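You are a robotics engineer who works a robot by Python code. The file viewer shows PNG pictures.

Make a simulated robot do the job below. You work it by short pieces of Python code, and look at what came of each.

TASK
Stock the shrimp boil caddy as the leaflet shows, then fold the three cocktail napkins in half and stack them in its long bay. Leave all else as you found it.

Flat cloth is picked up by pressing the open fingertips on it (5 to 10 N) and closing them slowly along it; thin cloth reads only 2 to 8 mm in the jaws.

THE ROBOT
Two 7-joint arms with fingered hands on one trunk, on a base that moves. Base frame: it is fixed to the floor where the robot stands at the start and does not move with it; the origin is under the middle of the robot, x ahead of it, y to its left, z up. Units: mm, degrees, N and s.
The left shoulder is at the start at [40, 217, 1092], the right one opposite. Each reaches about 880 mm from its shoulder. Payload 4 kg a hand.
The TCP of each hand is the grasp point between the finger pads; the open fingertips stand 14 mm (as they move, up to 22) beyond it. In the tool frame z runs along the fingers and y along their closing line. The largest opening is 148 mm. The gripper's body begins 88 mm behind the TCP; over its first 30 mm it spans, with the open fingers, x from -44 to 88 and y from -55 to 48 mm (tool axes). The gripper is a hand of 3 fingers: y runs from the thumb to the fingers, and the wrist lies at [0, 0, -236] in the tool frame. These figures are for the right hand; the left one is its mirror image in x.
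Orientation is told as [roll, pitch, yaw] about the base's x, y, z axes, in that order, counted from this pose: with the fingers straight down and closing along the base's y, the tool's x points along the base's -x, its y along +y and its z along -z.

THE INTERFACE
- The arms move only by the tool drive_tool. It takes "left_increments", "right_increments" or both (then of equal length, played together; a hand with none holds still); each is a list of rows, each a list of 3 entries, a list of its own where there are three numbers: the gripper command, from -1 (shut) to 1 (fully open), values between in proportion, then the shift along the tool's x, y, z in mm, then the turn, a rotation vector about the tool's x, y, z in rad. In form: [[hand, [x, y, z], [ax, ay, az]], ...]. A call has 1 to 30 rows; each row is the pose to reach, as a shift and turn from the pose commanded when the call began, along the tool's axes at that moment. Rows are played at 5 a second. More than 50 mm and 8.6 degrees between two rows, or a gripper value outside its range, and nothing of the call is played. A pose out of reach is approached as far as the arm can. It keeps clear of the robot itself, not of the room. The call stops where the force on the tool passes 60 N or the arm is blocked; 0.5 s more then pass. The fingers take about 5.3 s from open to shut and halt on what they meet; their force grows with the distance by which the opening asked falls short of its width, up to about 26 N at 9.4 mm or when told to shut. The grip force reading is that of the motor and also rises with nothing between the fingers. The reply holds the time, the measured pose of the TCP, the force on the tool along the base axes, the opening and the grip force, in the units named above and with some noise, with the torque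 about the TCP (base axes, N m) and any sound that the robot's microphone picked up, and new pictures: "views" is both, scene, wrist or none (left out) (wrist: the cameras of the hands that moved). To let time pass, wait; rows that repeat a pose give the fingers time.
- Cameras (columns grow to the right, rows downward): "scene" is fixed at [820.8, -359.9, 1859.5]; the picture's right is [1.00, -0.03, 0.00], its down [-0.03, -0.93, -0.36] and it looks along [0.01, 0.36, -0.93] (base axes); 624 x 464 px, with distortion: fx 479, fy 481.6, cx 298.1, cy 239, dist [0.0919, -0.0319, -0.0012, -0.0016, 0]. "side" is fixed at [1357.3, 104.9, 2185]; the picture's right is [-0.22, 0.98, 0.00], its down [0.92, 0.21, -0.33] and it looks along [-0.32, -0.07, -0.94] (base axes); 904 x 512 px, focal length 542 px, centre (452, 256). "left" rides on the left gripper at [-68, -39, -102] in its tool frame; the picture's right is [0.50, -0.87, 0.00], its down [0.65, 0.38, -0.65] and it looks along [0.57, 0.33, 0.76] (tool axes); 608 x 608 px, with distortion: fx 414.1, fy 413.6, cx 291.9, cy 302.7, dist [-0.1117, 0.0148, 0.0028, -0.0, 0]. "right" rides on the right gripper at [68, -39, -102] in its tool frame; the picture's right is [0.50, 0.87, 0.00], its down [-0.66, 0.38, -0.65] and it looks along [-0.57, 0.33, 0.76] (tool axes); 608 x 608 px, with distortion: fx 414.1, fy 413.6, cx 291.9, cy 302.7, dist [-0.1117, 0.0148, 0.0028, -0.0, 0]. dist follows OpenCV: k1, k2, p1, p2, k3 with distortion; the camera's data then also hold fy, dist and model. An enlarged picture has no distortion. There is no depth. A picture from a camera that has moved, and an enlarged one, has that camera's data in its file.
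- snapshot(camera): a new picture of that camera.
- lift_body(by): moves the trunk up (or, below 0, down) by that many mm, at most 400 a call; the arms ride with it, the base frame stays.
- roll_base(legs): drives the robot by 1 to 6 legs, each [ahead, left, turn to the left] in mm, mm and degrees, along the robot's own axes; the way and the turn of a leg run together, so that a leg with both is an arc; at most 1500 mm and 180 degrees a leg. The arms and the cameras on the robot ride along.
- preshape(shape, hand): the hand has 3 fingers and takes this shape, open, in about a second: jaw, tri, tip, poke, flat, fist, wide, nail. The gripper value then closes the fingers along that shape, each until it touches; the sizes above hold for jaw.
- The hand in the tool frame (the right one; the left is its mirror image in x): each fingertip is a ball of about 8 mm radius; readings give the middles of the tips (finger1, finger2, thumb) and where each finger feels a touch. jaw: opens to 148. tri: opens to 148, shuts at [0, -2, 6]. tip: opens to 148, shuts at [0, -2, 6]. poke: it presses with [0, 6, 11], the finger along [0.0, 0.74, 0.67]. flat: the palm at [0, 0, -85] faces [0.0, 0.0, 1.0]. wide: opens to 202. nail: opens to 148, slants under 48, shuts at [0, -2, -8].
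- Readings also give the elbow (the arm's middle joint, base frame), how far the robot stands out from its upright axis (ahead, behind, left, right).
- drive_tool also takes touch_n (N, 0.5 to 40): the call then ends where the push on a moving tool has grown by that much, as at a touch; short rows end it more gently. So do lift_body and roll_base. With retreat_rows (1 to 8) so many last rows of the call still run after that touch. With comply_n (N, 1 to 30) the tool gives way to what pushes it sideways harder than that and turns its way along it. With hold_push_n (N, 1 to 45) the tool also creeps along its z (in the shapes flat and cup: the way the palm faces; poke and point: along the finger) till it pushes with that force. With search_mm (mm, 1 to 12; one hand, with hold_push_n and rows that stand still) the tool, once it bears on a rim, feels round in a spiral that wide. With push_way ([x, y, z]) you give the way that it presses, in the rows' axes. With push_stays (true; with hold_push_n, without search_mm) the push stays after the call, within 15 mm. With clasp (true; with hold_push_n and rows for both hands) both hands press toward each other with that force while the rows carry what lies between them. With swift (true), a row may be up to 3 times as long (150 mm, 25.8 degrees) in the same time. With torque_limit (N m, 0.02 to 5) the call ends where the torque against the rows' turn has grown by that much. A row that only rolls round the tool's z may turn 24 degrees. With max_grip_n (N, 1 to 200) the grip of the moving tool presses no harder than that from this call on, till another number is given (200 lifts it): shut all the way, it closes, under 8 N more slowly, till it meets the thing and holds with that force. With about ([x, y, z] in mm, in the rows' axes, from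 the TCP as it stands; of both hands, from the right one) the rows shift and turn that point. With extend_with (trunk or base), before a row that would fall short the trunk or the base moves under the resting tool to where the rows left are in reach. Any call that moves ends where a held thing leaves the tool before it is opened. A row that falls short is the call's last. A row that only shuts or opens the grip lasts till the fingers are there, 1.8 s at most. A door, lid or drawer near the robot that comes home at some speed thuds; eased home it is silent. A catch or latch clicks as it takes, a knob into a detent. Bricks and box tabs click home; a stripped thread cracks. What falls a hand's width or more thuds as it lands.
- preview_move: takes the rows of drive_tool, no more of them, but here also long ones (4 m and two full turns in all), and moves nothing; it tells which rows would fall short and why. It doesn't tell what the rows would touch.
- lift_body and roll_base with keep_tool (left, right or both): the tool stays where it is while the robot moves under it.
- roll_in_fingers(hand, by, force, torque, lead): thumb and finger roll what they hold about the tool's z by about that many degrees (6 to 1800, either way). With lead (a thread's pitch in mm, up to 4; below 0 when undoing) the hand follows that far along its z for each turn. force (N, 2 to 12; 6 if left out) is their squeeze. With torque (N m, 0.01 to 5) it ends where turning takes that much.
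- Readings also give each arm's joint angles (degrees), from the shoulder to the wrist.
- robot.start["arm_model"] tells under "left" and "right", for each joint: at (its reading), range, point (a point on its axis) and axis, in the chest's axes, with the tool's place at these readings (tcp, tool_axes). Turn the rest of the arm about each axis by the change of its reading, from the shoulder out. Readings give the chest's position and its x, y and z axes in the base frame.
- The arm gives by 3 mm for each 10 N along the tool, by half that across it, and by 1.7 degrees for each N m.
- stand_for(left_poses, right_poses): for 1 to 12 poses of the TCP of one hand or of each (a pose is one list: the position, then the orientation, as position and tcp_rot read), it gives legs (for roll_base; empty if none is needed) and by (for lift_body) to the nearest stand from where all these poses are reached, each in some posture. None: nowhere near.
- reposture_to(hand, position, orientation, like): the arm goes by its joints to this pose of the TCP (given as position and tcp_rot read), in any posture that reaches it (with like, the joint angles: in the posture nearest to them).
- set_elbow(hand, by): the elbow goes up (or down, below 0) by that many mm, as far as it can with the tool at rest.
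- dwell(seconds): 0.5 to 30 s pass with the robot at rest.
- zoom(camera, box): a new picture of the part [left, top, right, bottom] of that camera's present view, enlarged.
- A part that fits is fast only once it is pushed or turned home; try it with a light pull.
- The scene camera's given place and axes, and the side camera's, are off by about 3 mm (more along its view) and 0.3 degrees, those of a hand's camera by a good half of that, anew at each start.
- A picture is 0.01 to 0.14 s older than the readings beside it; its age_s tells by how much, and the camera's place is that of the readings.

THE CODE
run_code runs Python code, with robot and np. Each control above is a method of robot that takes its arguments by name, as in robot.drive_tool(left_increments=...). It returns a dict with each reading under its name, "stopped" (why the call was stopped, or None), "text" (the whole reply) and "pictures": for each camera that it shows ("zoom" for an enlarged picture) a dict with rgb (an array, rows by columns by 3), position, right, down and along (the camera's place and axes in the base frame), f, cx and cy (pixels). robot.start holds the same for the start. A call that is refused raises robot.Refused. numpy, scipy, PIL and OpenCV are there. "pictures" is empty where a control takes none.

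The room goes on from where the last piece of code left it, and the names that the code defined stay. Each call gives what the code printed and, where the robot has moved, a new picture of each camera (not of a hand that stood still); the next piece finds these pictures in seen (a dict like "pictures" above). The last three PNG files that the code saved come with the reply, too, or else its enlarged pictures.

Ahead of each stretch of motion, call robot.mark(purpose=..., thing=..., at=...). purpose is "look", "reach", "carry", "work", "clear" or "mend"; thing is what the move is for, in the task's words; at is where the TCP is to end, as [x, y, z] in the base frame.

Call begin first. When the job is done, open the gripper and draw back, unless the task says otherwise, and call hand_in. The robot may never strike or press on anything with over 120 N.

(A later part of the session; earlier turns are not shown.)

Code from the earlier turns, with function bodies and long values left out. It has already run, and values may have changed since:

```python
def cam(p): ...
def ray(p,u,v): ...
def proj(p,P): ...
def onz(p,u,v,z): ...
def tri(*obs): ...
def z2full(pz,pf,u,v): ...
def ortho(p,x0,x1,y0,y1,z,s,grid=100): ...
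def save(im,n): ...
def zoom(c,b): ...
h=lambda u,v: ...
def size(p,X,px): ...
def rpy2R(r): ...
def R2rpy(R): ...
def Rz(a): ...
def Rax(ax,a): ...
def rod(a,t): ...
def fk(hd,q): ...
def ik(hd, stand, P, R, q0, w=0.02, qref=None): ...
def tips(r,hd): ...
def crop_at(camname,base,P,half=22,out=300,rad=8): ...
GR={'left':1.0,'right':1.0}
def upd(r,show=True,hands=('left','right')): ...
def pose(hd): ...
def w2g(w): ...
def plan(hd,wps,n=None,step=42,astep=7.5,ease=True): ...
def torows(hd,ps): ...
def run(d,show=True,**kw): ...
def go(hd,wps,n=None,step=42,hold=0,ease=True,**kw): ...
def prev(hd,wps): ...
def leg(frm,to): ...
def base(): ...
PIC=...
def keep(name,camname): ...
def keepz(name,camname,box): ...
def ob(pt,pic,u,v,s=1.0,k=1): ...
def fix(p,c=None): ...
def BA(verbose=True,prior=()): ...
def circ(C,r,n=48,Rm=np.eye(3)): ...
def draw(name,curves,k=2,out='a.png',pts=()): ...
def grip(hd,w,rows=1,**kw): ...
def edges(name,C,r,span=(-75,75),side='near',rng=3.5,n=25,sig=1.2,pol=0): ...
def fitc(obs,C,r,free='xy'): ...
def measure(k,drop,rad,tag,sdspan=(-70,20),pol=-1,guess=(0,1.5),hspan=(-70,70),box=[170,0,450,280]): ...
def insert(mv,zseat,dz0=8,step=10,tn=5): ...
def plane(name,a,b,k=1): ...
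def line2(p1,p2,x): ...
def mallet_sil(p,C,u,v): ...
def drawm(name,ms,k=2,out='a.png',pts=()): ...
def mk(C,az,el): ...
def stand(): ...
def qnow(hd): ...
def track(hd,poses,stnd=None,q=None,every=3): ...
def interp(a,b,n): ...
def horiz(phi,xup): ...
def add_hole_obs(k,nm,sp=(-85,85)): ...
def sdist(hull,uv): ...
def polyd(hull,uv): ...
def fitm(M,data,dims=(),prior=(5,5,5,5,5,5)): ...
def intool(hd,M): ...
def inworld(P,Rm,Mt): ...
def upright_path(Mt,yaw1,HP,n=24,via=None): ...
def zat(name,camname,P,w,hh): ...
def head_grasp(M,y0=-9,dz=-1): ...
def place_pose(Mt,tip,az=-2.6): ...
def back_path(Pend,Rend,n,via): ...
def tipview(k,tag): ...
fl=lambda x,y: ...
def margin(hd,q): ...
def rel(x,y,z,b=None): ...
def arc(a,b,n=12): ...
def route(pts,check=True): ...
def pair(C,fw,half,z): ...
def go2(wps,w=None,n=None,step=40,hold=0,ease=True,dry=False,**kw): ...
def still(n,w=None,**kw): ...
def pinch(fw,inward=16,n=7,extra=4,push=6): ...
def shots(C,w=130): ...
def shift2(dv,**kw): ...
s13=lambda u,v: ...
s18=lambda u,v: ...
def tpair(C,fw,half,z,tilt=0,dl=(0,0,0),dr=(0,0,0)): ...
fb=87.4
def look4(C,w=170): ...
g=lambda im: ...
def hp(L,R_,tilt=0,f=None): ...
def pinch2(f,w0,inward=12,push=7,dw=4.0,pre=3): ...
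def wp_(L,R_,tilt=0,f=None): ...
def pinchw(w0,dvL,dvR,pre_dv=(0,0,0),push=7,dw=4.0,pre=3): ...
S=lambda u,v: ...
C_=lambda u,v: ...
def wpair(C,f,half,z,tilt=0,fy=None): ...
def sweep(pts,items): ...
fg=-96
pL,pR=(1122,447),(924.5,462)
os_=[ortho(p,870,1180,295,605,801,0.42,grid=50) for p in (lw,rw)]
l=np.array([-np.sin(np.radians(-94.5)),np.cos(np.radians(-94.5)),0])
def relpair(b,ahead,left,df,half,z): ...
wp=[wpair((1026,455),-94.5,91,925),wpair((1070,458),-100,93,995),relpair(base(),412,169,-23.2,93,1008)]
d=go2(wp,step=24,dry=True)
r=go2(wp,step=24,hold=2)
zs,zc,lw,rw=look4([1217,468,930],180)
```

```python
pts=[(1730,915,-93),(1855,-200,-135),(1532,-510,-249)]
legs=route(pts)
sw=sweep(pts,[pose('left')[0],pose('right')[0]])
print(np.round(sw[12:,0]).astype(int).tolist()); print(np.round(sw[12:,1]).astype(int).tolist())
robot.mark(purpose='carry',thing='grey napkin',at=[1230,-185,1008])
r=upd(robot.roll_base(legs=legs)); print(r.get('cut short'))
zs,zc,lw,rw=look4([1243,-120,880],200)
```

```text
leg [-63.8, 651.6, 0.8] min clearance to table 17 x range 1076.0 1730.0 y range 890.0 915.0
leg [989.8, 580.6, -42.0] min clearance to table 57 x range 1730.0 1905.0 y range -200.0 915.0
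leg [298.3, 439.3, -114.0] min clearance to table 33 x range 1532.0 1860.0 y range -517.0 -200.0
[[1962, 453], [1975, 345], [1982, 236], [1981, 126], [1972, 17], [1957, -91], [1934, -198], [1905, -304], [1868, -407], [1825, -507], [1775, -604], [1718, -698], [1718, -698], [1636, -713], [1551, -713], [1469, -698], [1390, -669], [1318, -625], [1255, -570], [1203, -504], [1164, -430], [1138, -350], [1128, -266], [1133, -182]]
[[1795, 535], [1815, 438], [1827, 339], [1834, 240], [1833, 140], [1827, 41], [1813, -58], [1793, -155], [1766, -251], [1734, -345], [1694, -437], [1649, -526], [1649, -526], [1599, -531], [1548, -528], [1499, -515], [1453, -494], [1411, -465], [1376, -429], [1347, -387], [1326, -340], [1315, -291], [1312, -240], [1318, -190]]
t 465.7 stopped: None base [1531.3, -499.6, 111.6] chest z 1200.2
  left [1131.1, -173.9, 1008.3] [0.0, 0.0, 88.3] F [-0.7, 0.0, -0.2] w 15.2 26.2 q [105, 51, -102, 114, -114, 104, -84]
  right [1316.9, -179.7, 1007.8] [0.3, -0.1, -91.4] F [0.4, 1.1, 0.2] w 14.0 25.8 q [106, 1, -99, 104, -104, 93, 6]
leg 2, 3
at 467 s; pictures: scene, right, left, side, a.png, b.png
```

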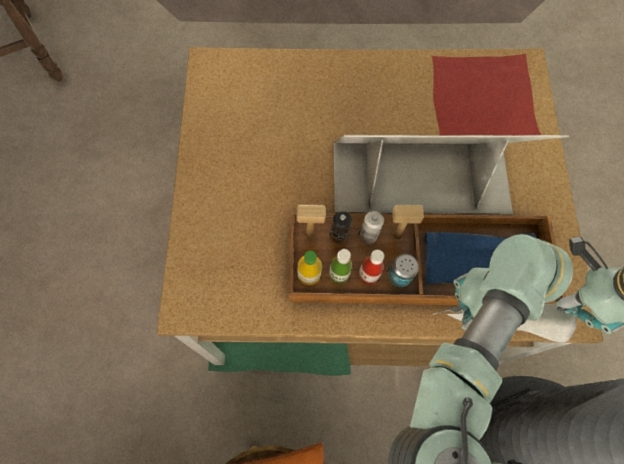

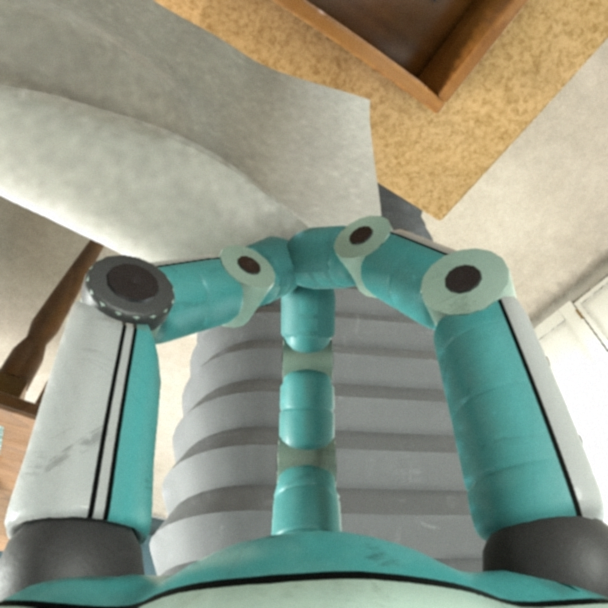

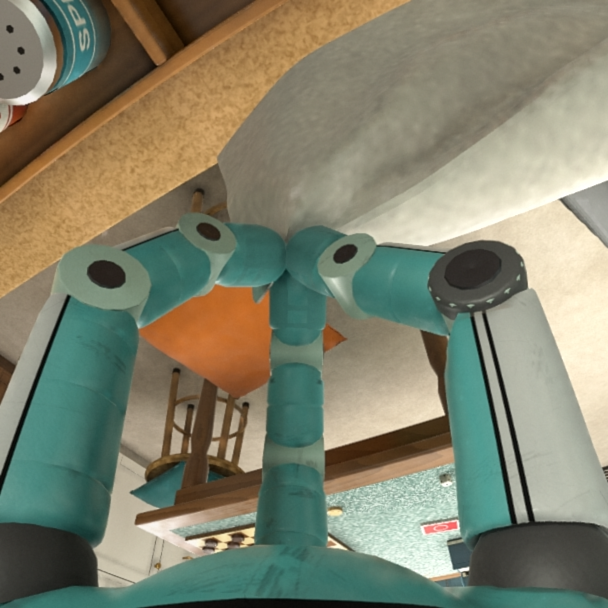

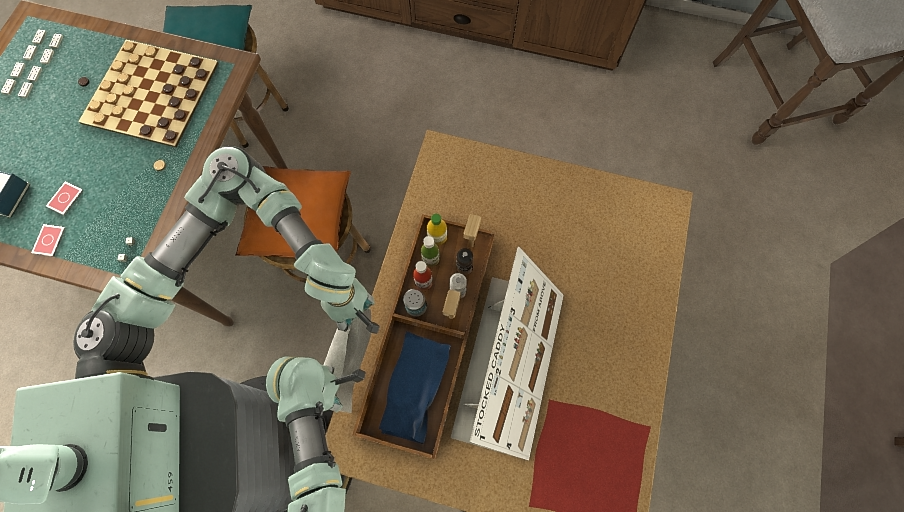

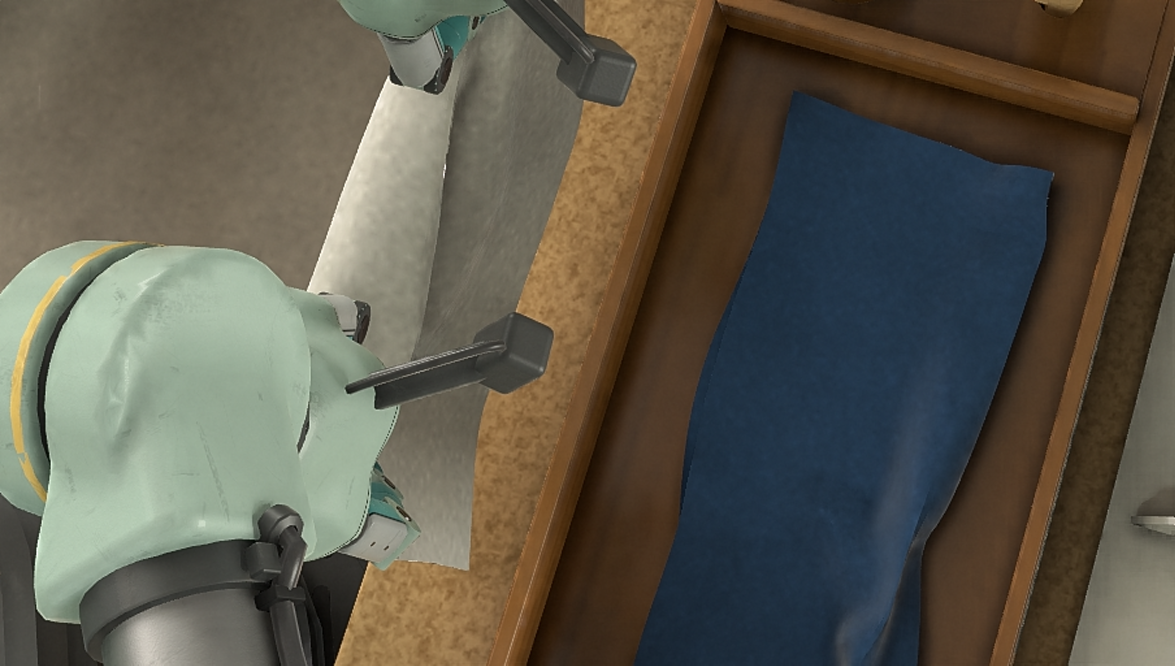

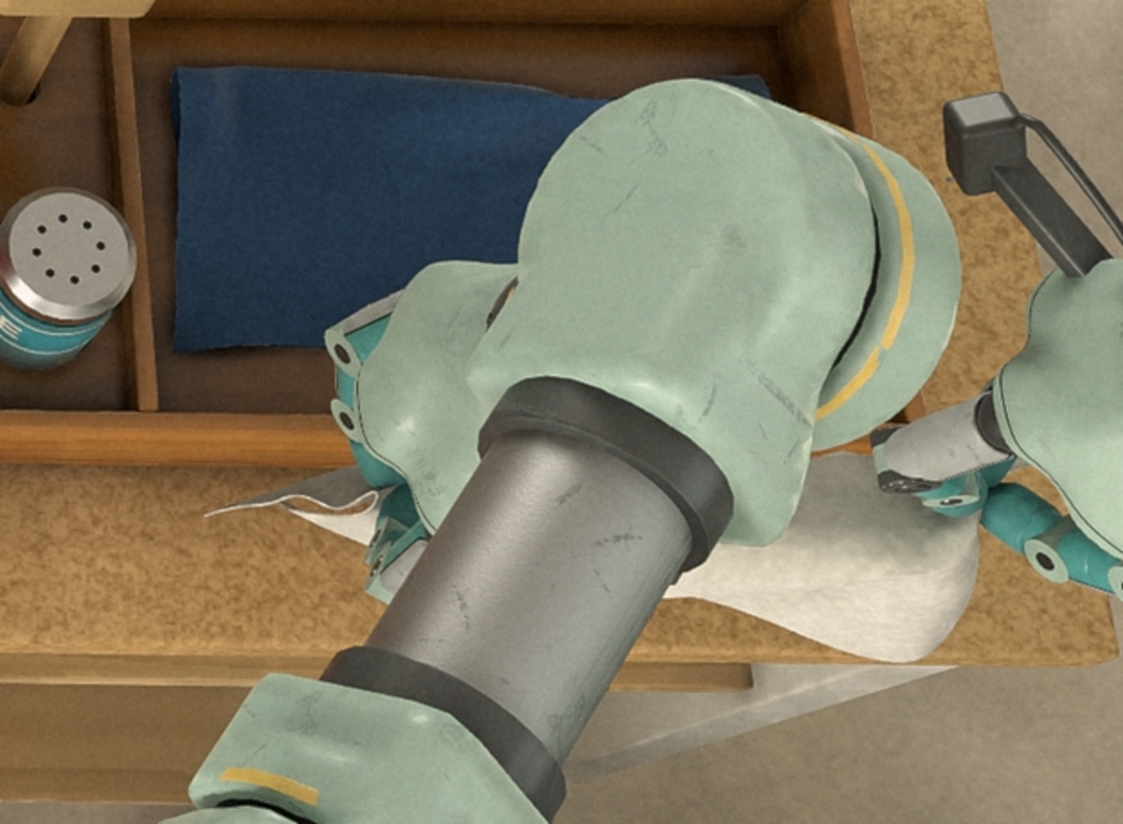

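```python
S=lambda u,v:(zs,u/1.3,v/1.3); C_=lambda u,v:(zc,u/1.8,v/1.8)
print('far-left',tri(C_(203,516),(lw,218,158)),'far-right',tri(S(470,570),(rw,370,99)))
for z in (890,910,930): print(onz(*C_(288,507),z).round(),onz(*C_(905,660),z).round())
```

```text
far-left (array([1094.6, -158.3,  898.2]), [0.8, 0.8]) far-right (array([1341. , -140.9,  879.7]), [0.4, 0.4])
[1128. -153.  890.] [1342. -216.  890.]
[1122. -158.  910.] [1331. -218.  910.]
[1115. -162.  930.] [1320. -221.  930.]
at 467 s; pictures: none, as the robot has not moved
```

```python
robot.mark(purpose='work',thing='grey napkin (lay it folded on the blue one)',at=[1246,18,850])
wp=[wp_((1146,-158,952),(1332,-166,952),0),wp_((1149,-105,907),(1335,-113,907),0),wp_((1151,-45,880),(1337,-53,880),0),wp_((1152,-2,862),(1338,-10,862),0),wp_((1153,22,850),(1339,14,850),0)]
d=go2(wp,step=14,dry=True)
r=go2(wp,step=14,hold=2)
zs,zc,lw,rw=look4([1243,-10,830],200)
os_=[ortho(p,1090,1410,-130,100,816,0.42,grid=50) for p in (zs,zc,lw,rw)]
save(np.vstack([np.hstack(os_[:2]),np.hstack(os_[2:])]),'c.png')
```

```text
every row is in reach
left fingertips at the last pose, as now bent (base frame): [[1148.0, 31.0, 848.0], [1152.0, 17.0, 849.0], [1161.0, 22.0, 848.0]]
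right fingertips at the last pose, as now bent (base frame): [[1337.0, 23.0, 849.0], [1344.0, 8.0, 847.0], [1331.0, 15.0, 848.0]]
t 472.0 stopped: None base [1531.3, -499.6, 111.6] chest z 1200.2
  left [1152.5, 22.9, 849.7] [-0.2, -0.3, 87.4] F [0.1, -0.2, 0.2] w 15.2 25.6 q [85, 19, -103, 59, -113, 88, -100]
  right [1339.0, 14.9, 849.8] [0.0, 0.2, -92.7] F [0.0, 0.1, 0.6] w 14.0 25.8 q [90, 7, -113, 74, -107, 81, -23]
at 473 s; pictures: scene, right, left, side, a.png, b.png, c.png
```

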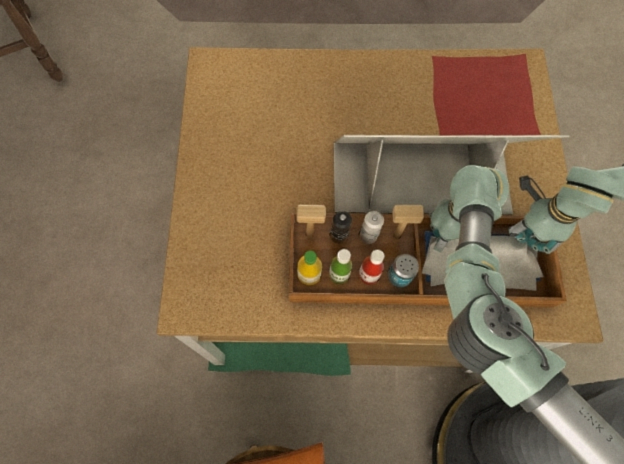

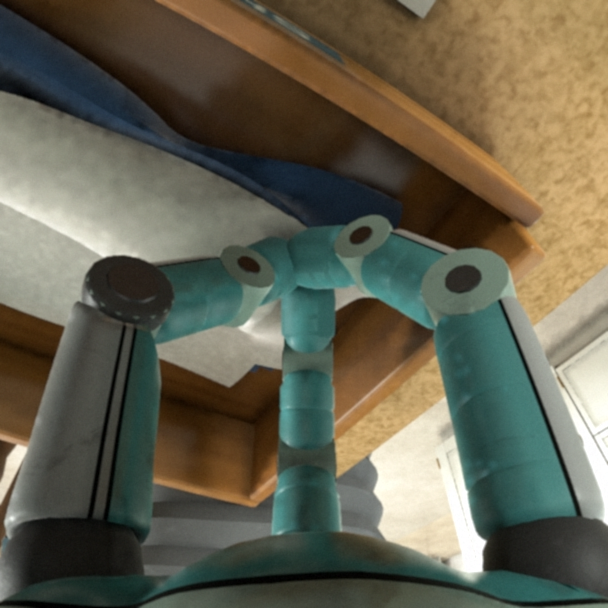

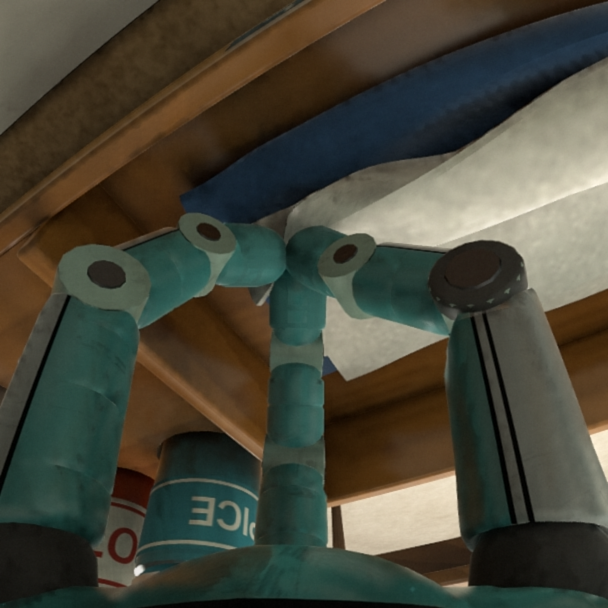

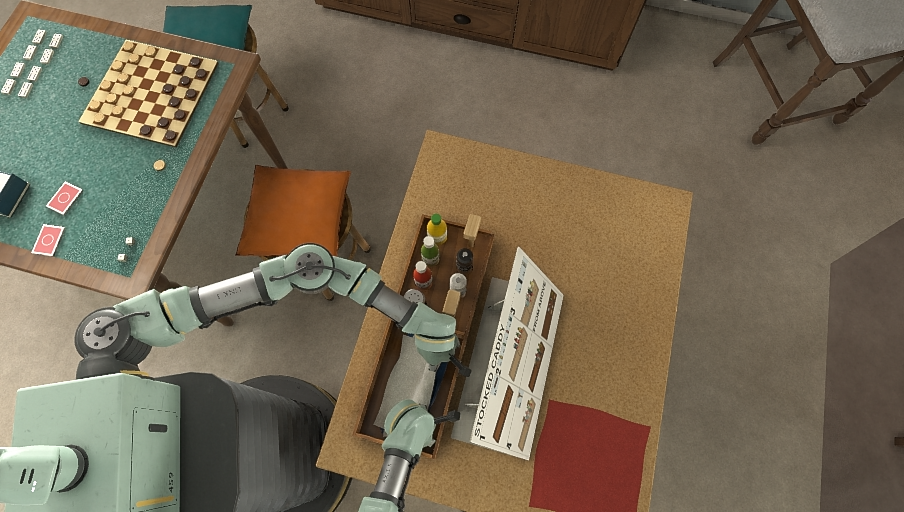

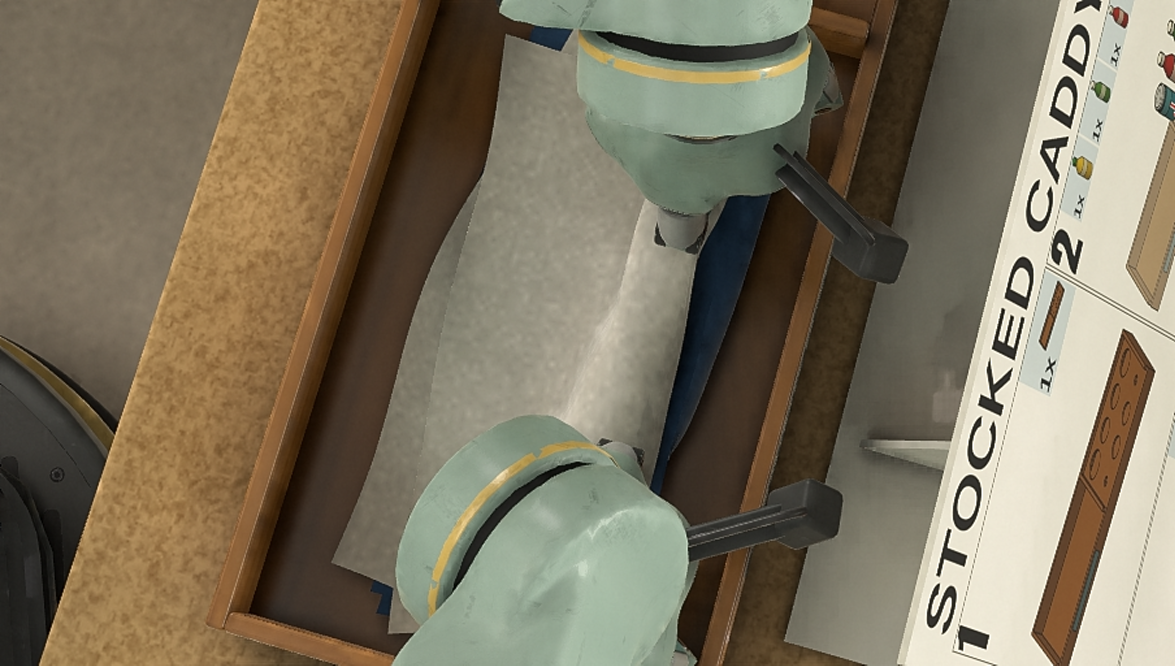

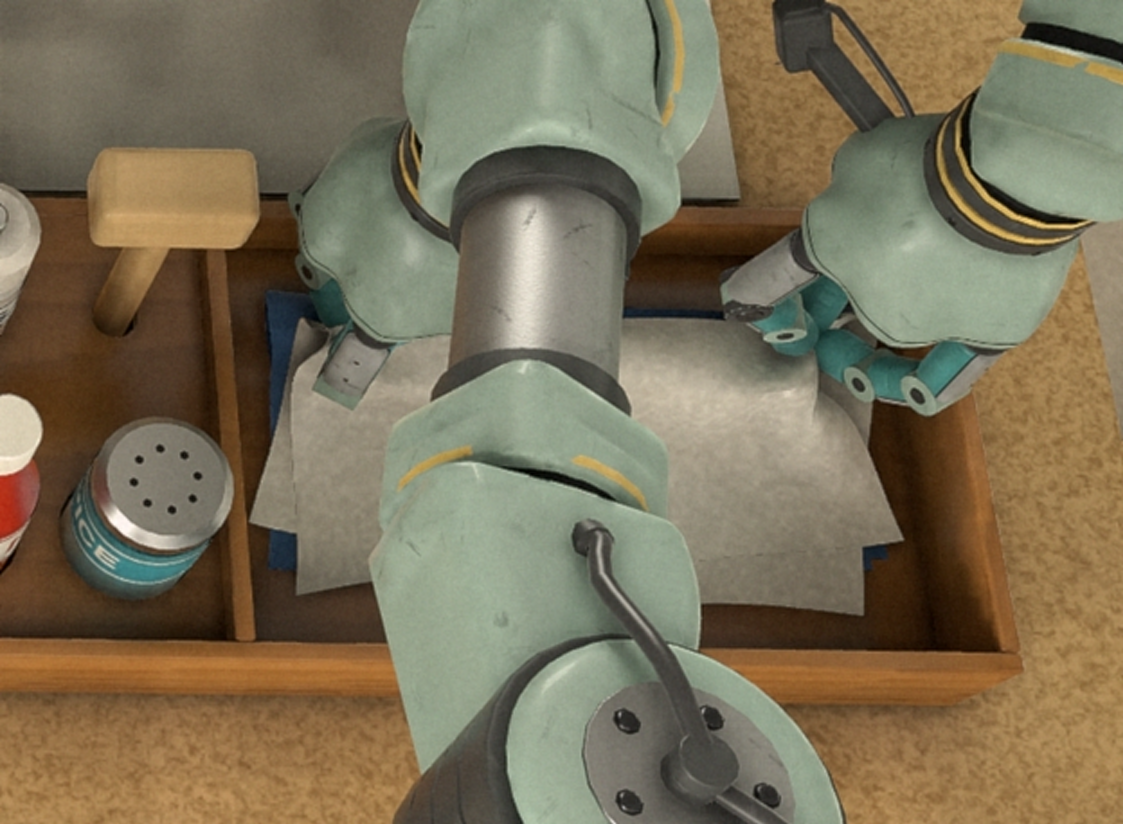

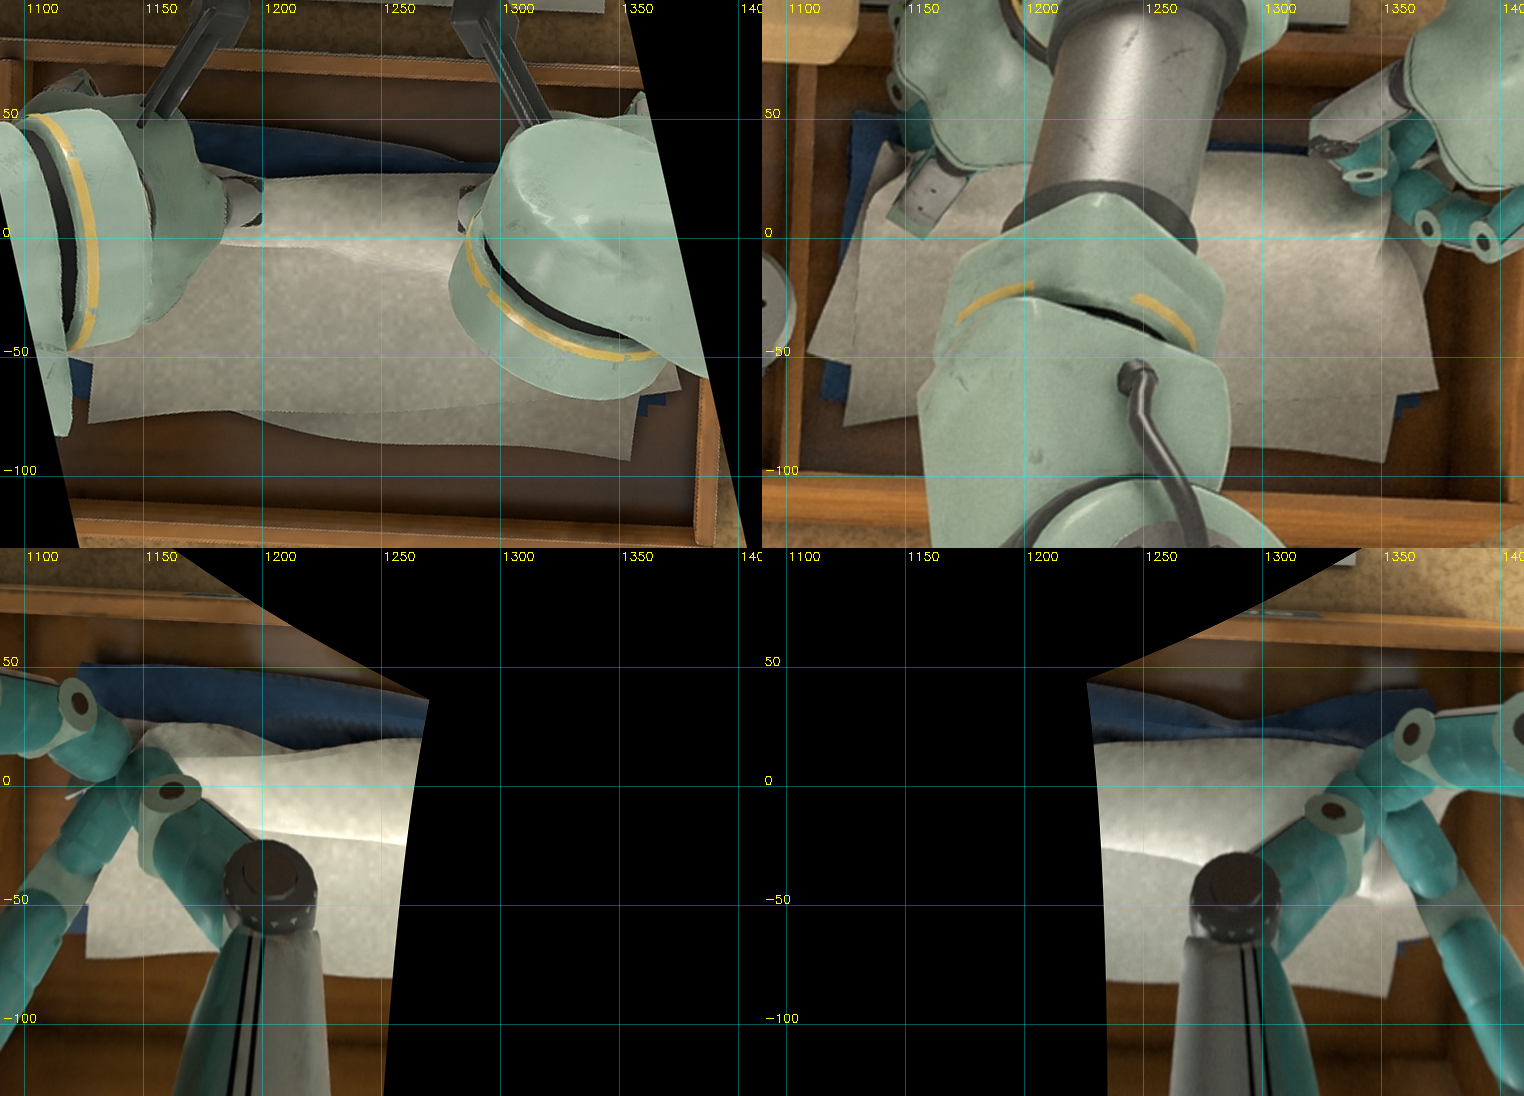

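```python
def wp2(L,R_,tl,tr):
    return {'left':wp_(L,R_,tl)['left'],'right':wp_(L,R_,tr)['right']}
r=go2([wp2((1152,27,840),(1338,25,853),3,18),wp2((1152,38,832),(1337,32,838),7,22)],step=7)
robot.mark(purpose='clear',thing='grey napkin',at=[1240,-20,925])
d={}
for hd in ('left','right'):
    P,Rm=pose(hd); d[hd]=[(P+[0,y,z],Rm,w2g(30)) for y,z in ((-1,0),(-3,1),(-3,5),(0,12),(2,22),(2,36))]
r=run(d)
r=go2([hp((1160,10,905),(1328,4,905),16),hp((1168,-15,935),(1322,-28,935),16)],step=25,hold=1)
zs,zc,lw,rw=look4([1243,-10,830],200)
os_=[ortho(p,1090,1410,-130,100,816,0.42,grid=50) for p in (zs,zc,lw,rw)]
save(np.vstack([np.hstack(os_[:2]),np.hstack(os_[2:])]),'c.png')
```

```text
t 477.1 stopped: None base [1531.3, -499.6, 111.6] chest z 1200.2
  left [1152.4, 38.0, 831.8] [0.2, -6.6, 87.4] F [-0.1, 0.1, 1.4] w 15.0 25.3 q [82, 21, -101, 62, -116, 80, -95]
  right [1336.8, 32.2, 838.0] [-0.1, 21.5, -92.7] F [0.2, 0.7, 1.4] w 14.0 26.2 q [92, 3, -122, 85, -129, 78, 3]
t 478.8 stopped: None base [1531.3, -499.6, 111.6] chest z 1200.2
  left [1152.2, 40.1, 867.5] [0.2, -6.7, 87.4] F [0.1, -0.1, -0.3] w 30.6 0.0 q [86, 22, -101, 64, -115, 84, -95]
  right [1337.0, 32.9, 873.7] [-0.1, 21.6, -92.7] F [0.4, 0.5, 0.8] w 31.1 0.2 q [96, 4, -120, 87, -127, 80, 1]
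t 480.9 stopped: None base [1531.3, -499.6, 111.6] chest z 1200.2
  left [1167.5, -15.5, 934.9] [-8.1, -13.9, 118.6] F [0.2, 1.2, -0.3] w 30.6 0.1 q [89, 36, -95, 96, -126, 85, -47]
  right [1321.6, -27.8, 934.3] [-8.2, 14.1, -123.6] F [0.5, 1.7, 0.7] w 31.1 0.0 q [100, 4, -110, 93, -123, 91, 28]
at 481 s; pictures: scene, right, left, side, a.png, b.png, c.png
```

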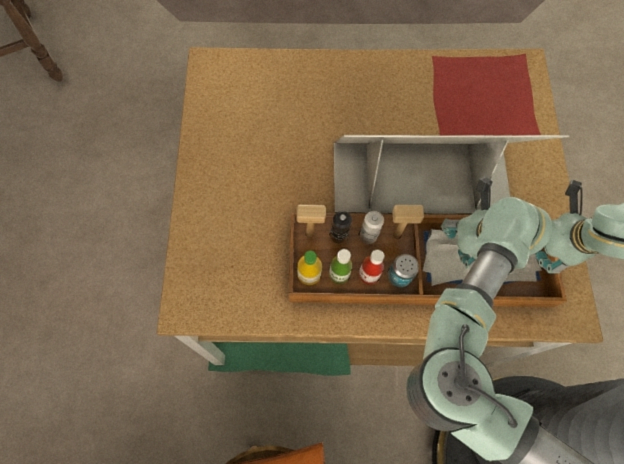

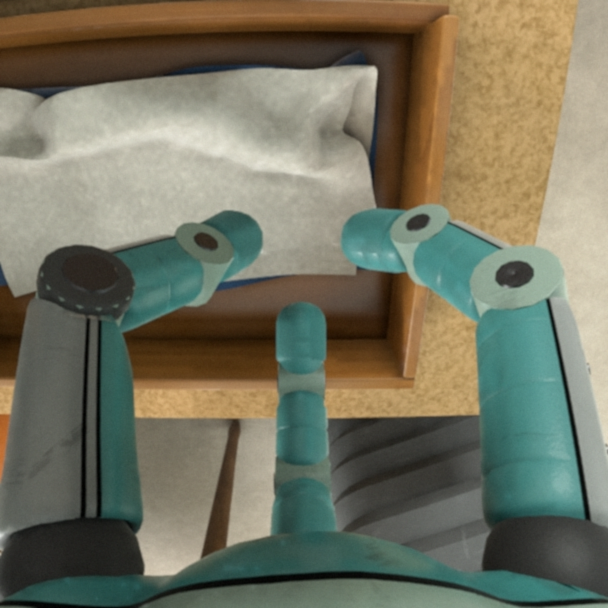

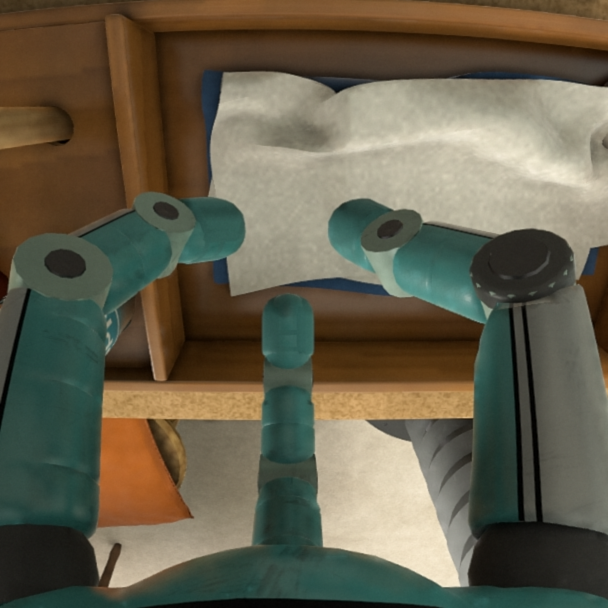

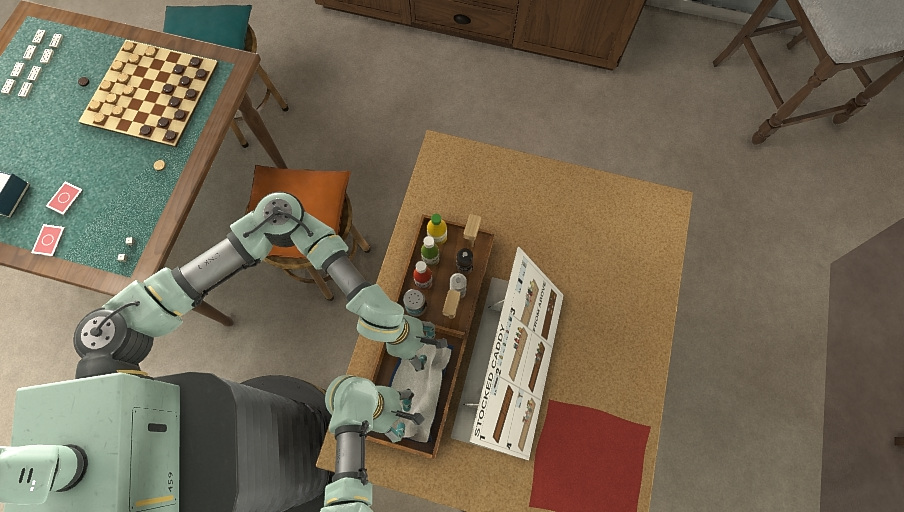

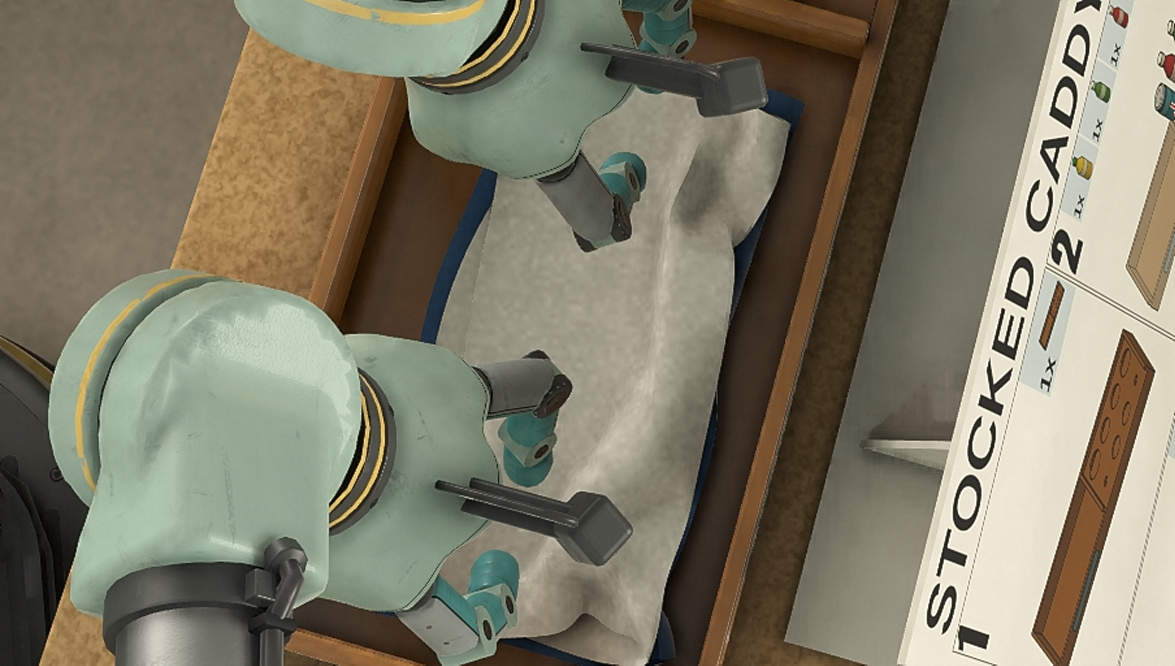

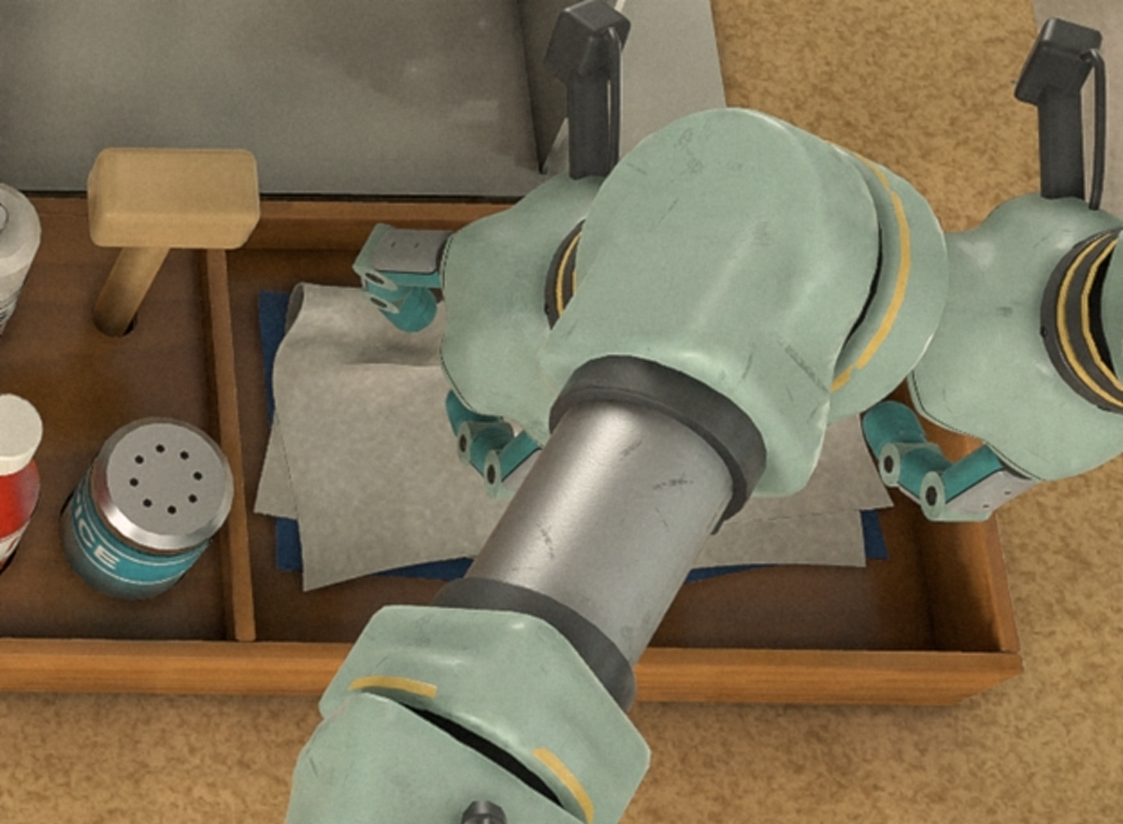

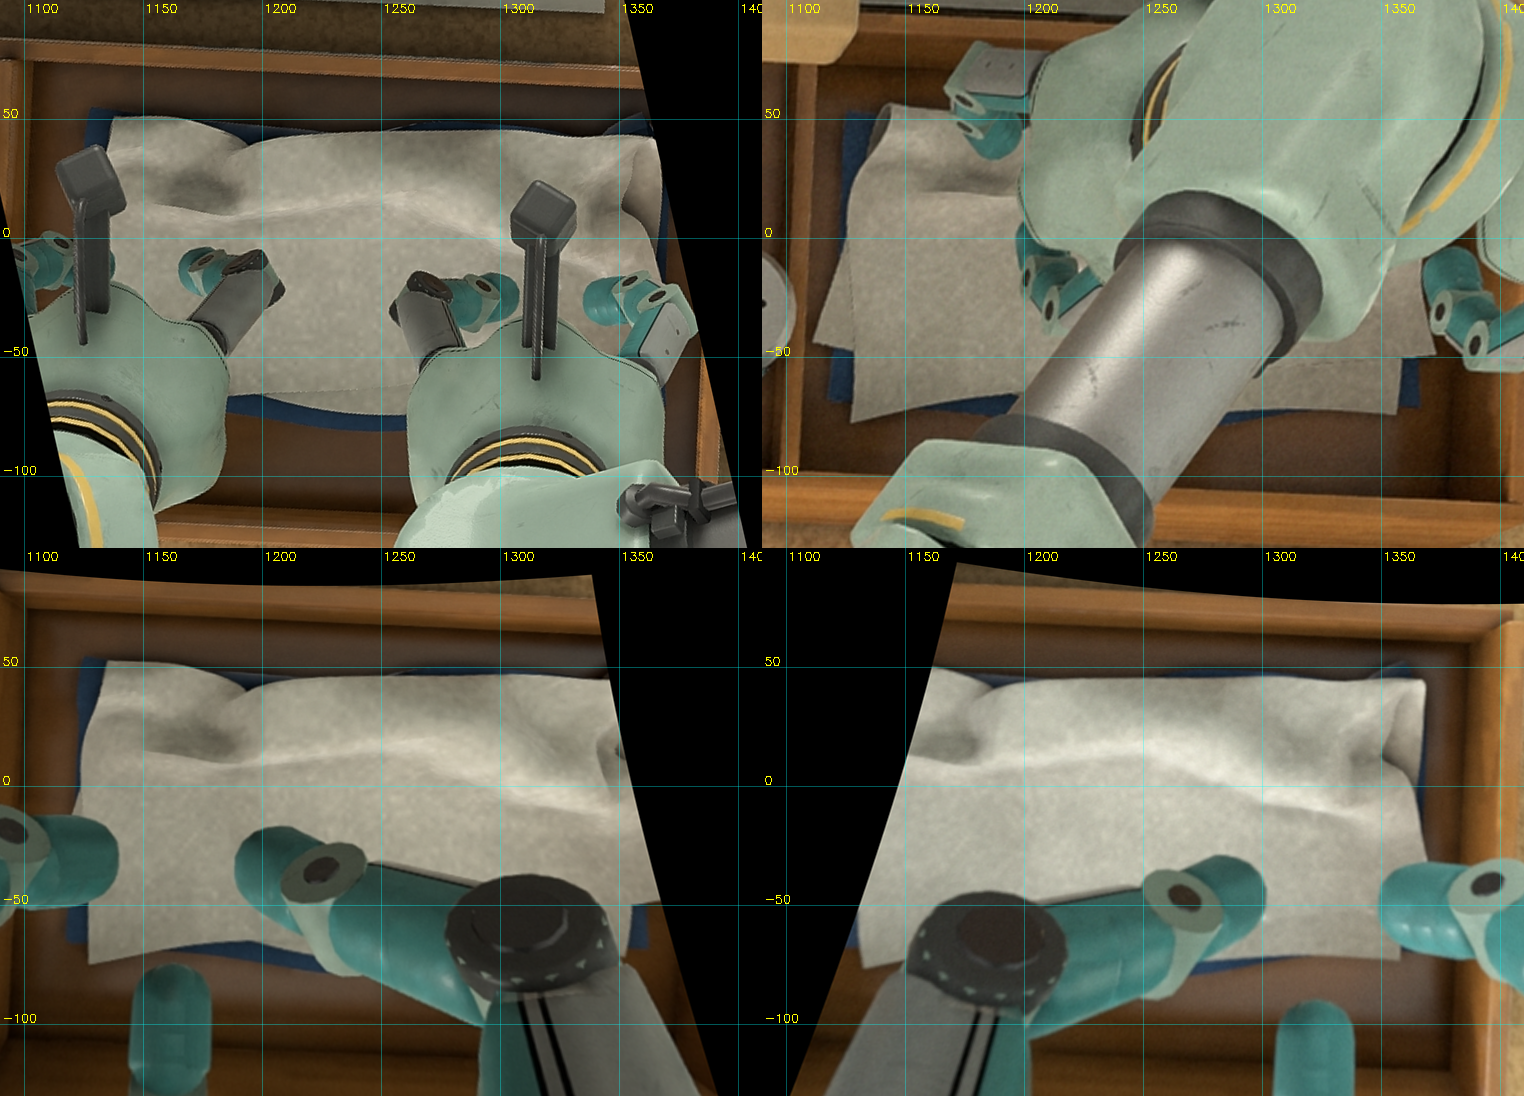

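```python
def turn_stroke(c0,c1,ang,push=2.5,n=8,gain=1.0):
    d={}
    for hd in ('left','right'):
        P,Rm=pose(hd); ps=[]
        for t in [0,0]+list(np.linspace(0,gain,n+1)[1:])+[gain]:
            Rt=Rz(ang*t); c=np.array([*c0,0.])+t*(np.array([*c1,0.])-np.array([*c0,0.]))
            ps.append((c+Rt@(P-np.array([*c0,0.])),Rt@Rm,GR[hd]))
        d[hd]=ps; print(hd,P,ps[-1][0].round())
    return run(d,hold_push_n=push)
def quad(z=816):
    global zs,zc,lw,rw
    zs,zc,lw,rw=look4([1243,-10,830],200)
    os_=[ortho(p,1090,1410,-130,100,z,0.42,grid=50) for p in (zs,zc,lw,rw)]
    save(np.vstack([np.hstack(os_[:2]),np.hstack(os_[2:])]),'c.png')
robot.mark(purpose='work',thing='grey napkin (stroke its edges level)',at=[1243,2,828])
r=go2([hp((1163,2,885),(1325,-20,885),5,fb+4),hp((1161,6,845),(1327,-18,845),0,fb+5)],step=28)
r=go2([hp((1161,6,822),(1327,-18,822),0,fb+5)],n=6,ease=False,touch_n=3)
r=turn_stroke((1249.5,-63),(1233.5,-58.5),-13.3,push=2.5,gain=1.12)
pl,pr=pose('left')[0],pose('right')[0]
robot.mark(purpose='clear',thing='grey napkin',at=[1245,-30,940])
r=go2([hp(pl+[0,0,25],pr+[0,0,25],0,fb-10),hp((1168,0,905),(1324,-36,905),10,fb-4),hp((1172,-35,945),(1330,-42,945),16)],step=28,hold=1)
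quad()
```

```text
t 482.4 stopped: None base [1531.3, -499.6, 111.6] chest z 1200.2
  left [1161.4, 6.0, 845.5] [0.0, -0.1, 122.0] F [0.0, 0.1, 0.8] w 30.6 0.1 q [83, 22, -100, 66, -117, 90, -62]
  right [1327.1, -17.8, 845.1] [0.1, 0.1, -117.5] F [0.0, 0.5, 0.6] w 31.1 0.1 q [88, 6, -109, 78, -112, 84, 7]
t 484.3 stopped: stopped in row 6 (left hand): the force on the tool changed by as much as was asked; the commanded pose now lies on the row's line, as far along as the tool got base [1531.3, -499.6, 111.6] chest z 1200.1
  left [1160.9, 7.4, 827.6] [0.0, 0.1, 122.4] F [0.1, -0.7, 2.2] w 29.2 0.1 q [81, 21, -100, 64, -117, 88, -62]
  right [1326.8, -17.8, 827.4] [0.2, 0.0, -117.5] F [0.9, 0.4, 1.4] w 31.3 0.0 q [86, 6, -110, 76, -113, 82, 7]
left [1160.9    7.4  827.6] [1164.   33.  828.]
right [1326.8  -17.8  827.4] [1318.  -34.  827.]
t 487.2 stopped: None base [1531.3, -499.6, 111.6] chest z 1200.2
  left [1165.0, 32.2, 827.9] [-0.2, 0.3, 107.8] F [0.1, -0.6, 1.7] w 29.7 0.0 q [82, 16, -102, 53, -114, 88, -82]
  right [1318.5, -33.5, 827.5] [0.1, 0.0, -132.3] F [1.2, 2.7, 3.9] w 29.9 0.1 q [85, 4, -108, 77, -115, 84, 24]
t 489.3 stopped: None base [1531.3, -499.6, 111.6] chest z 1200.2
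  left [1171.5, -36.3, 944.1] [-7.9, -13.9, 118.2] F [0.4, 1.1, 0.1] w 29.4 0.0 q [91, 39, -96, 101, -126, 85, -44]
  right [1330.2, -42.4, 943.2] [-8.3, 13.5, -123.6] F [0.5, 1.2, 0.4] w 30.4 0.0 q [102, 5, -110, 98, -123, 91, 31]
at 489 s; pictures: scene, right, left, side, a.png, b.png, c.png
```

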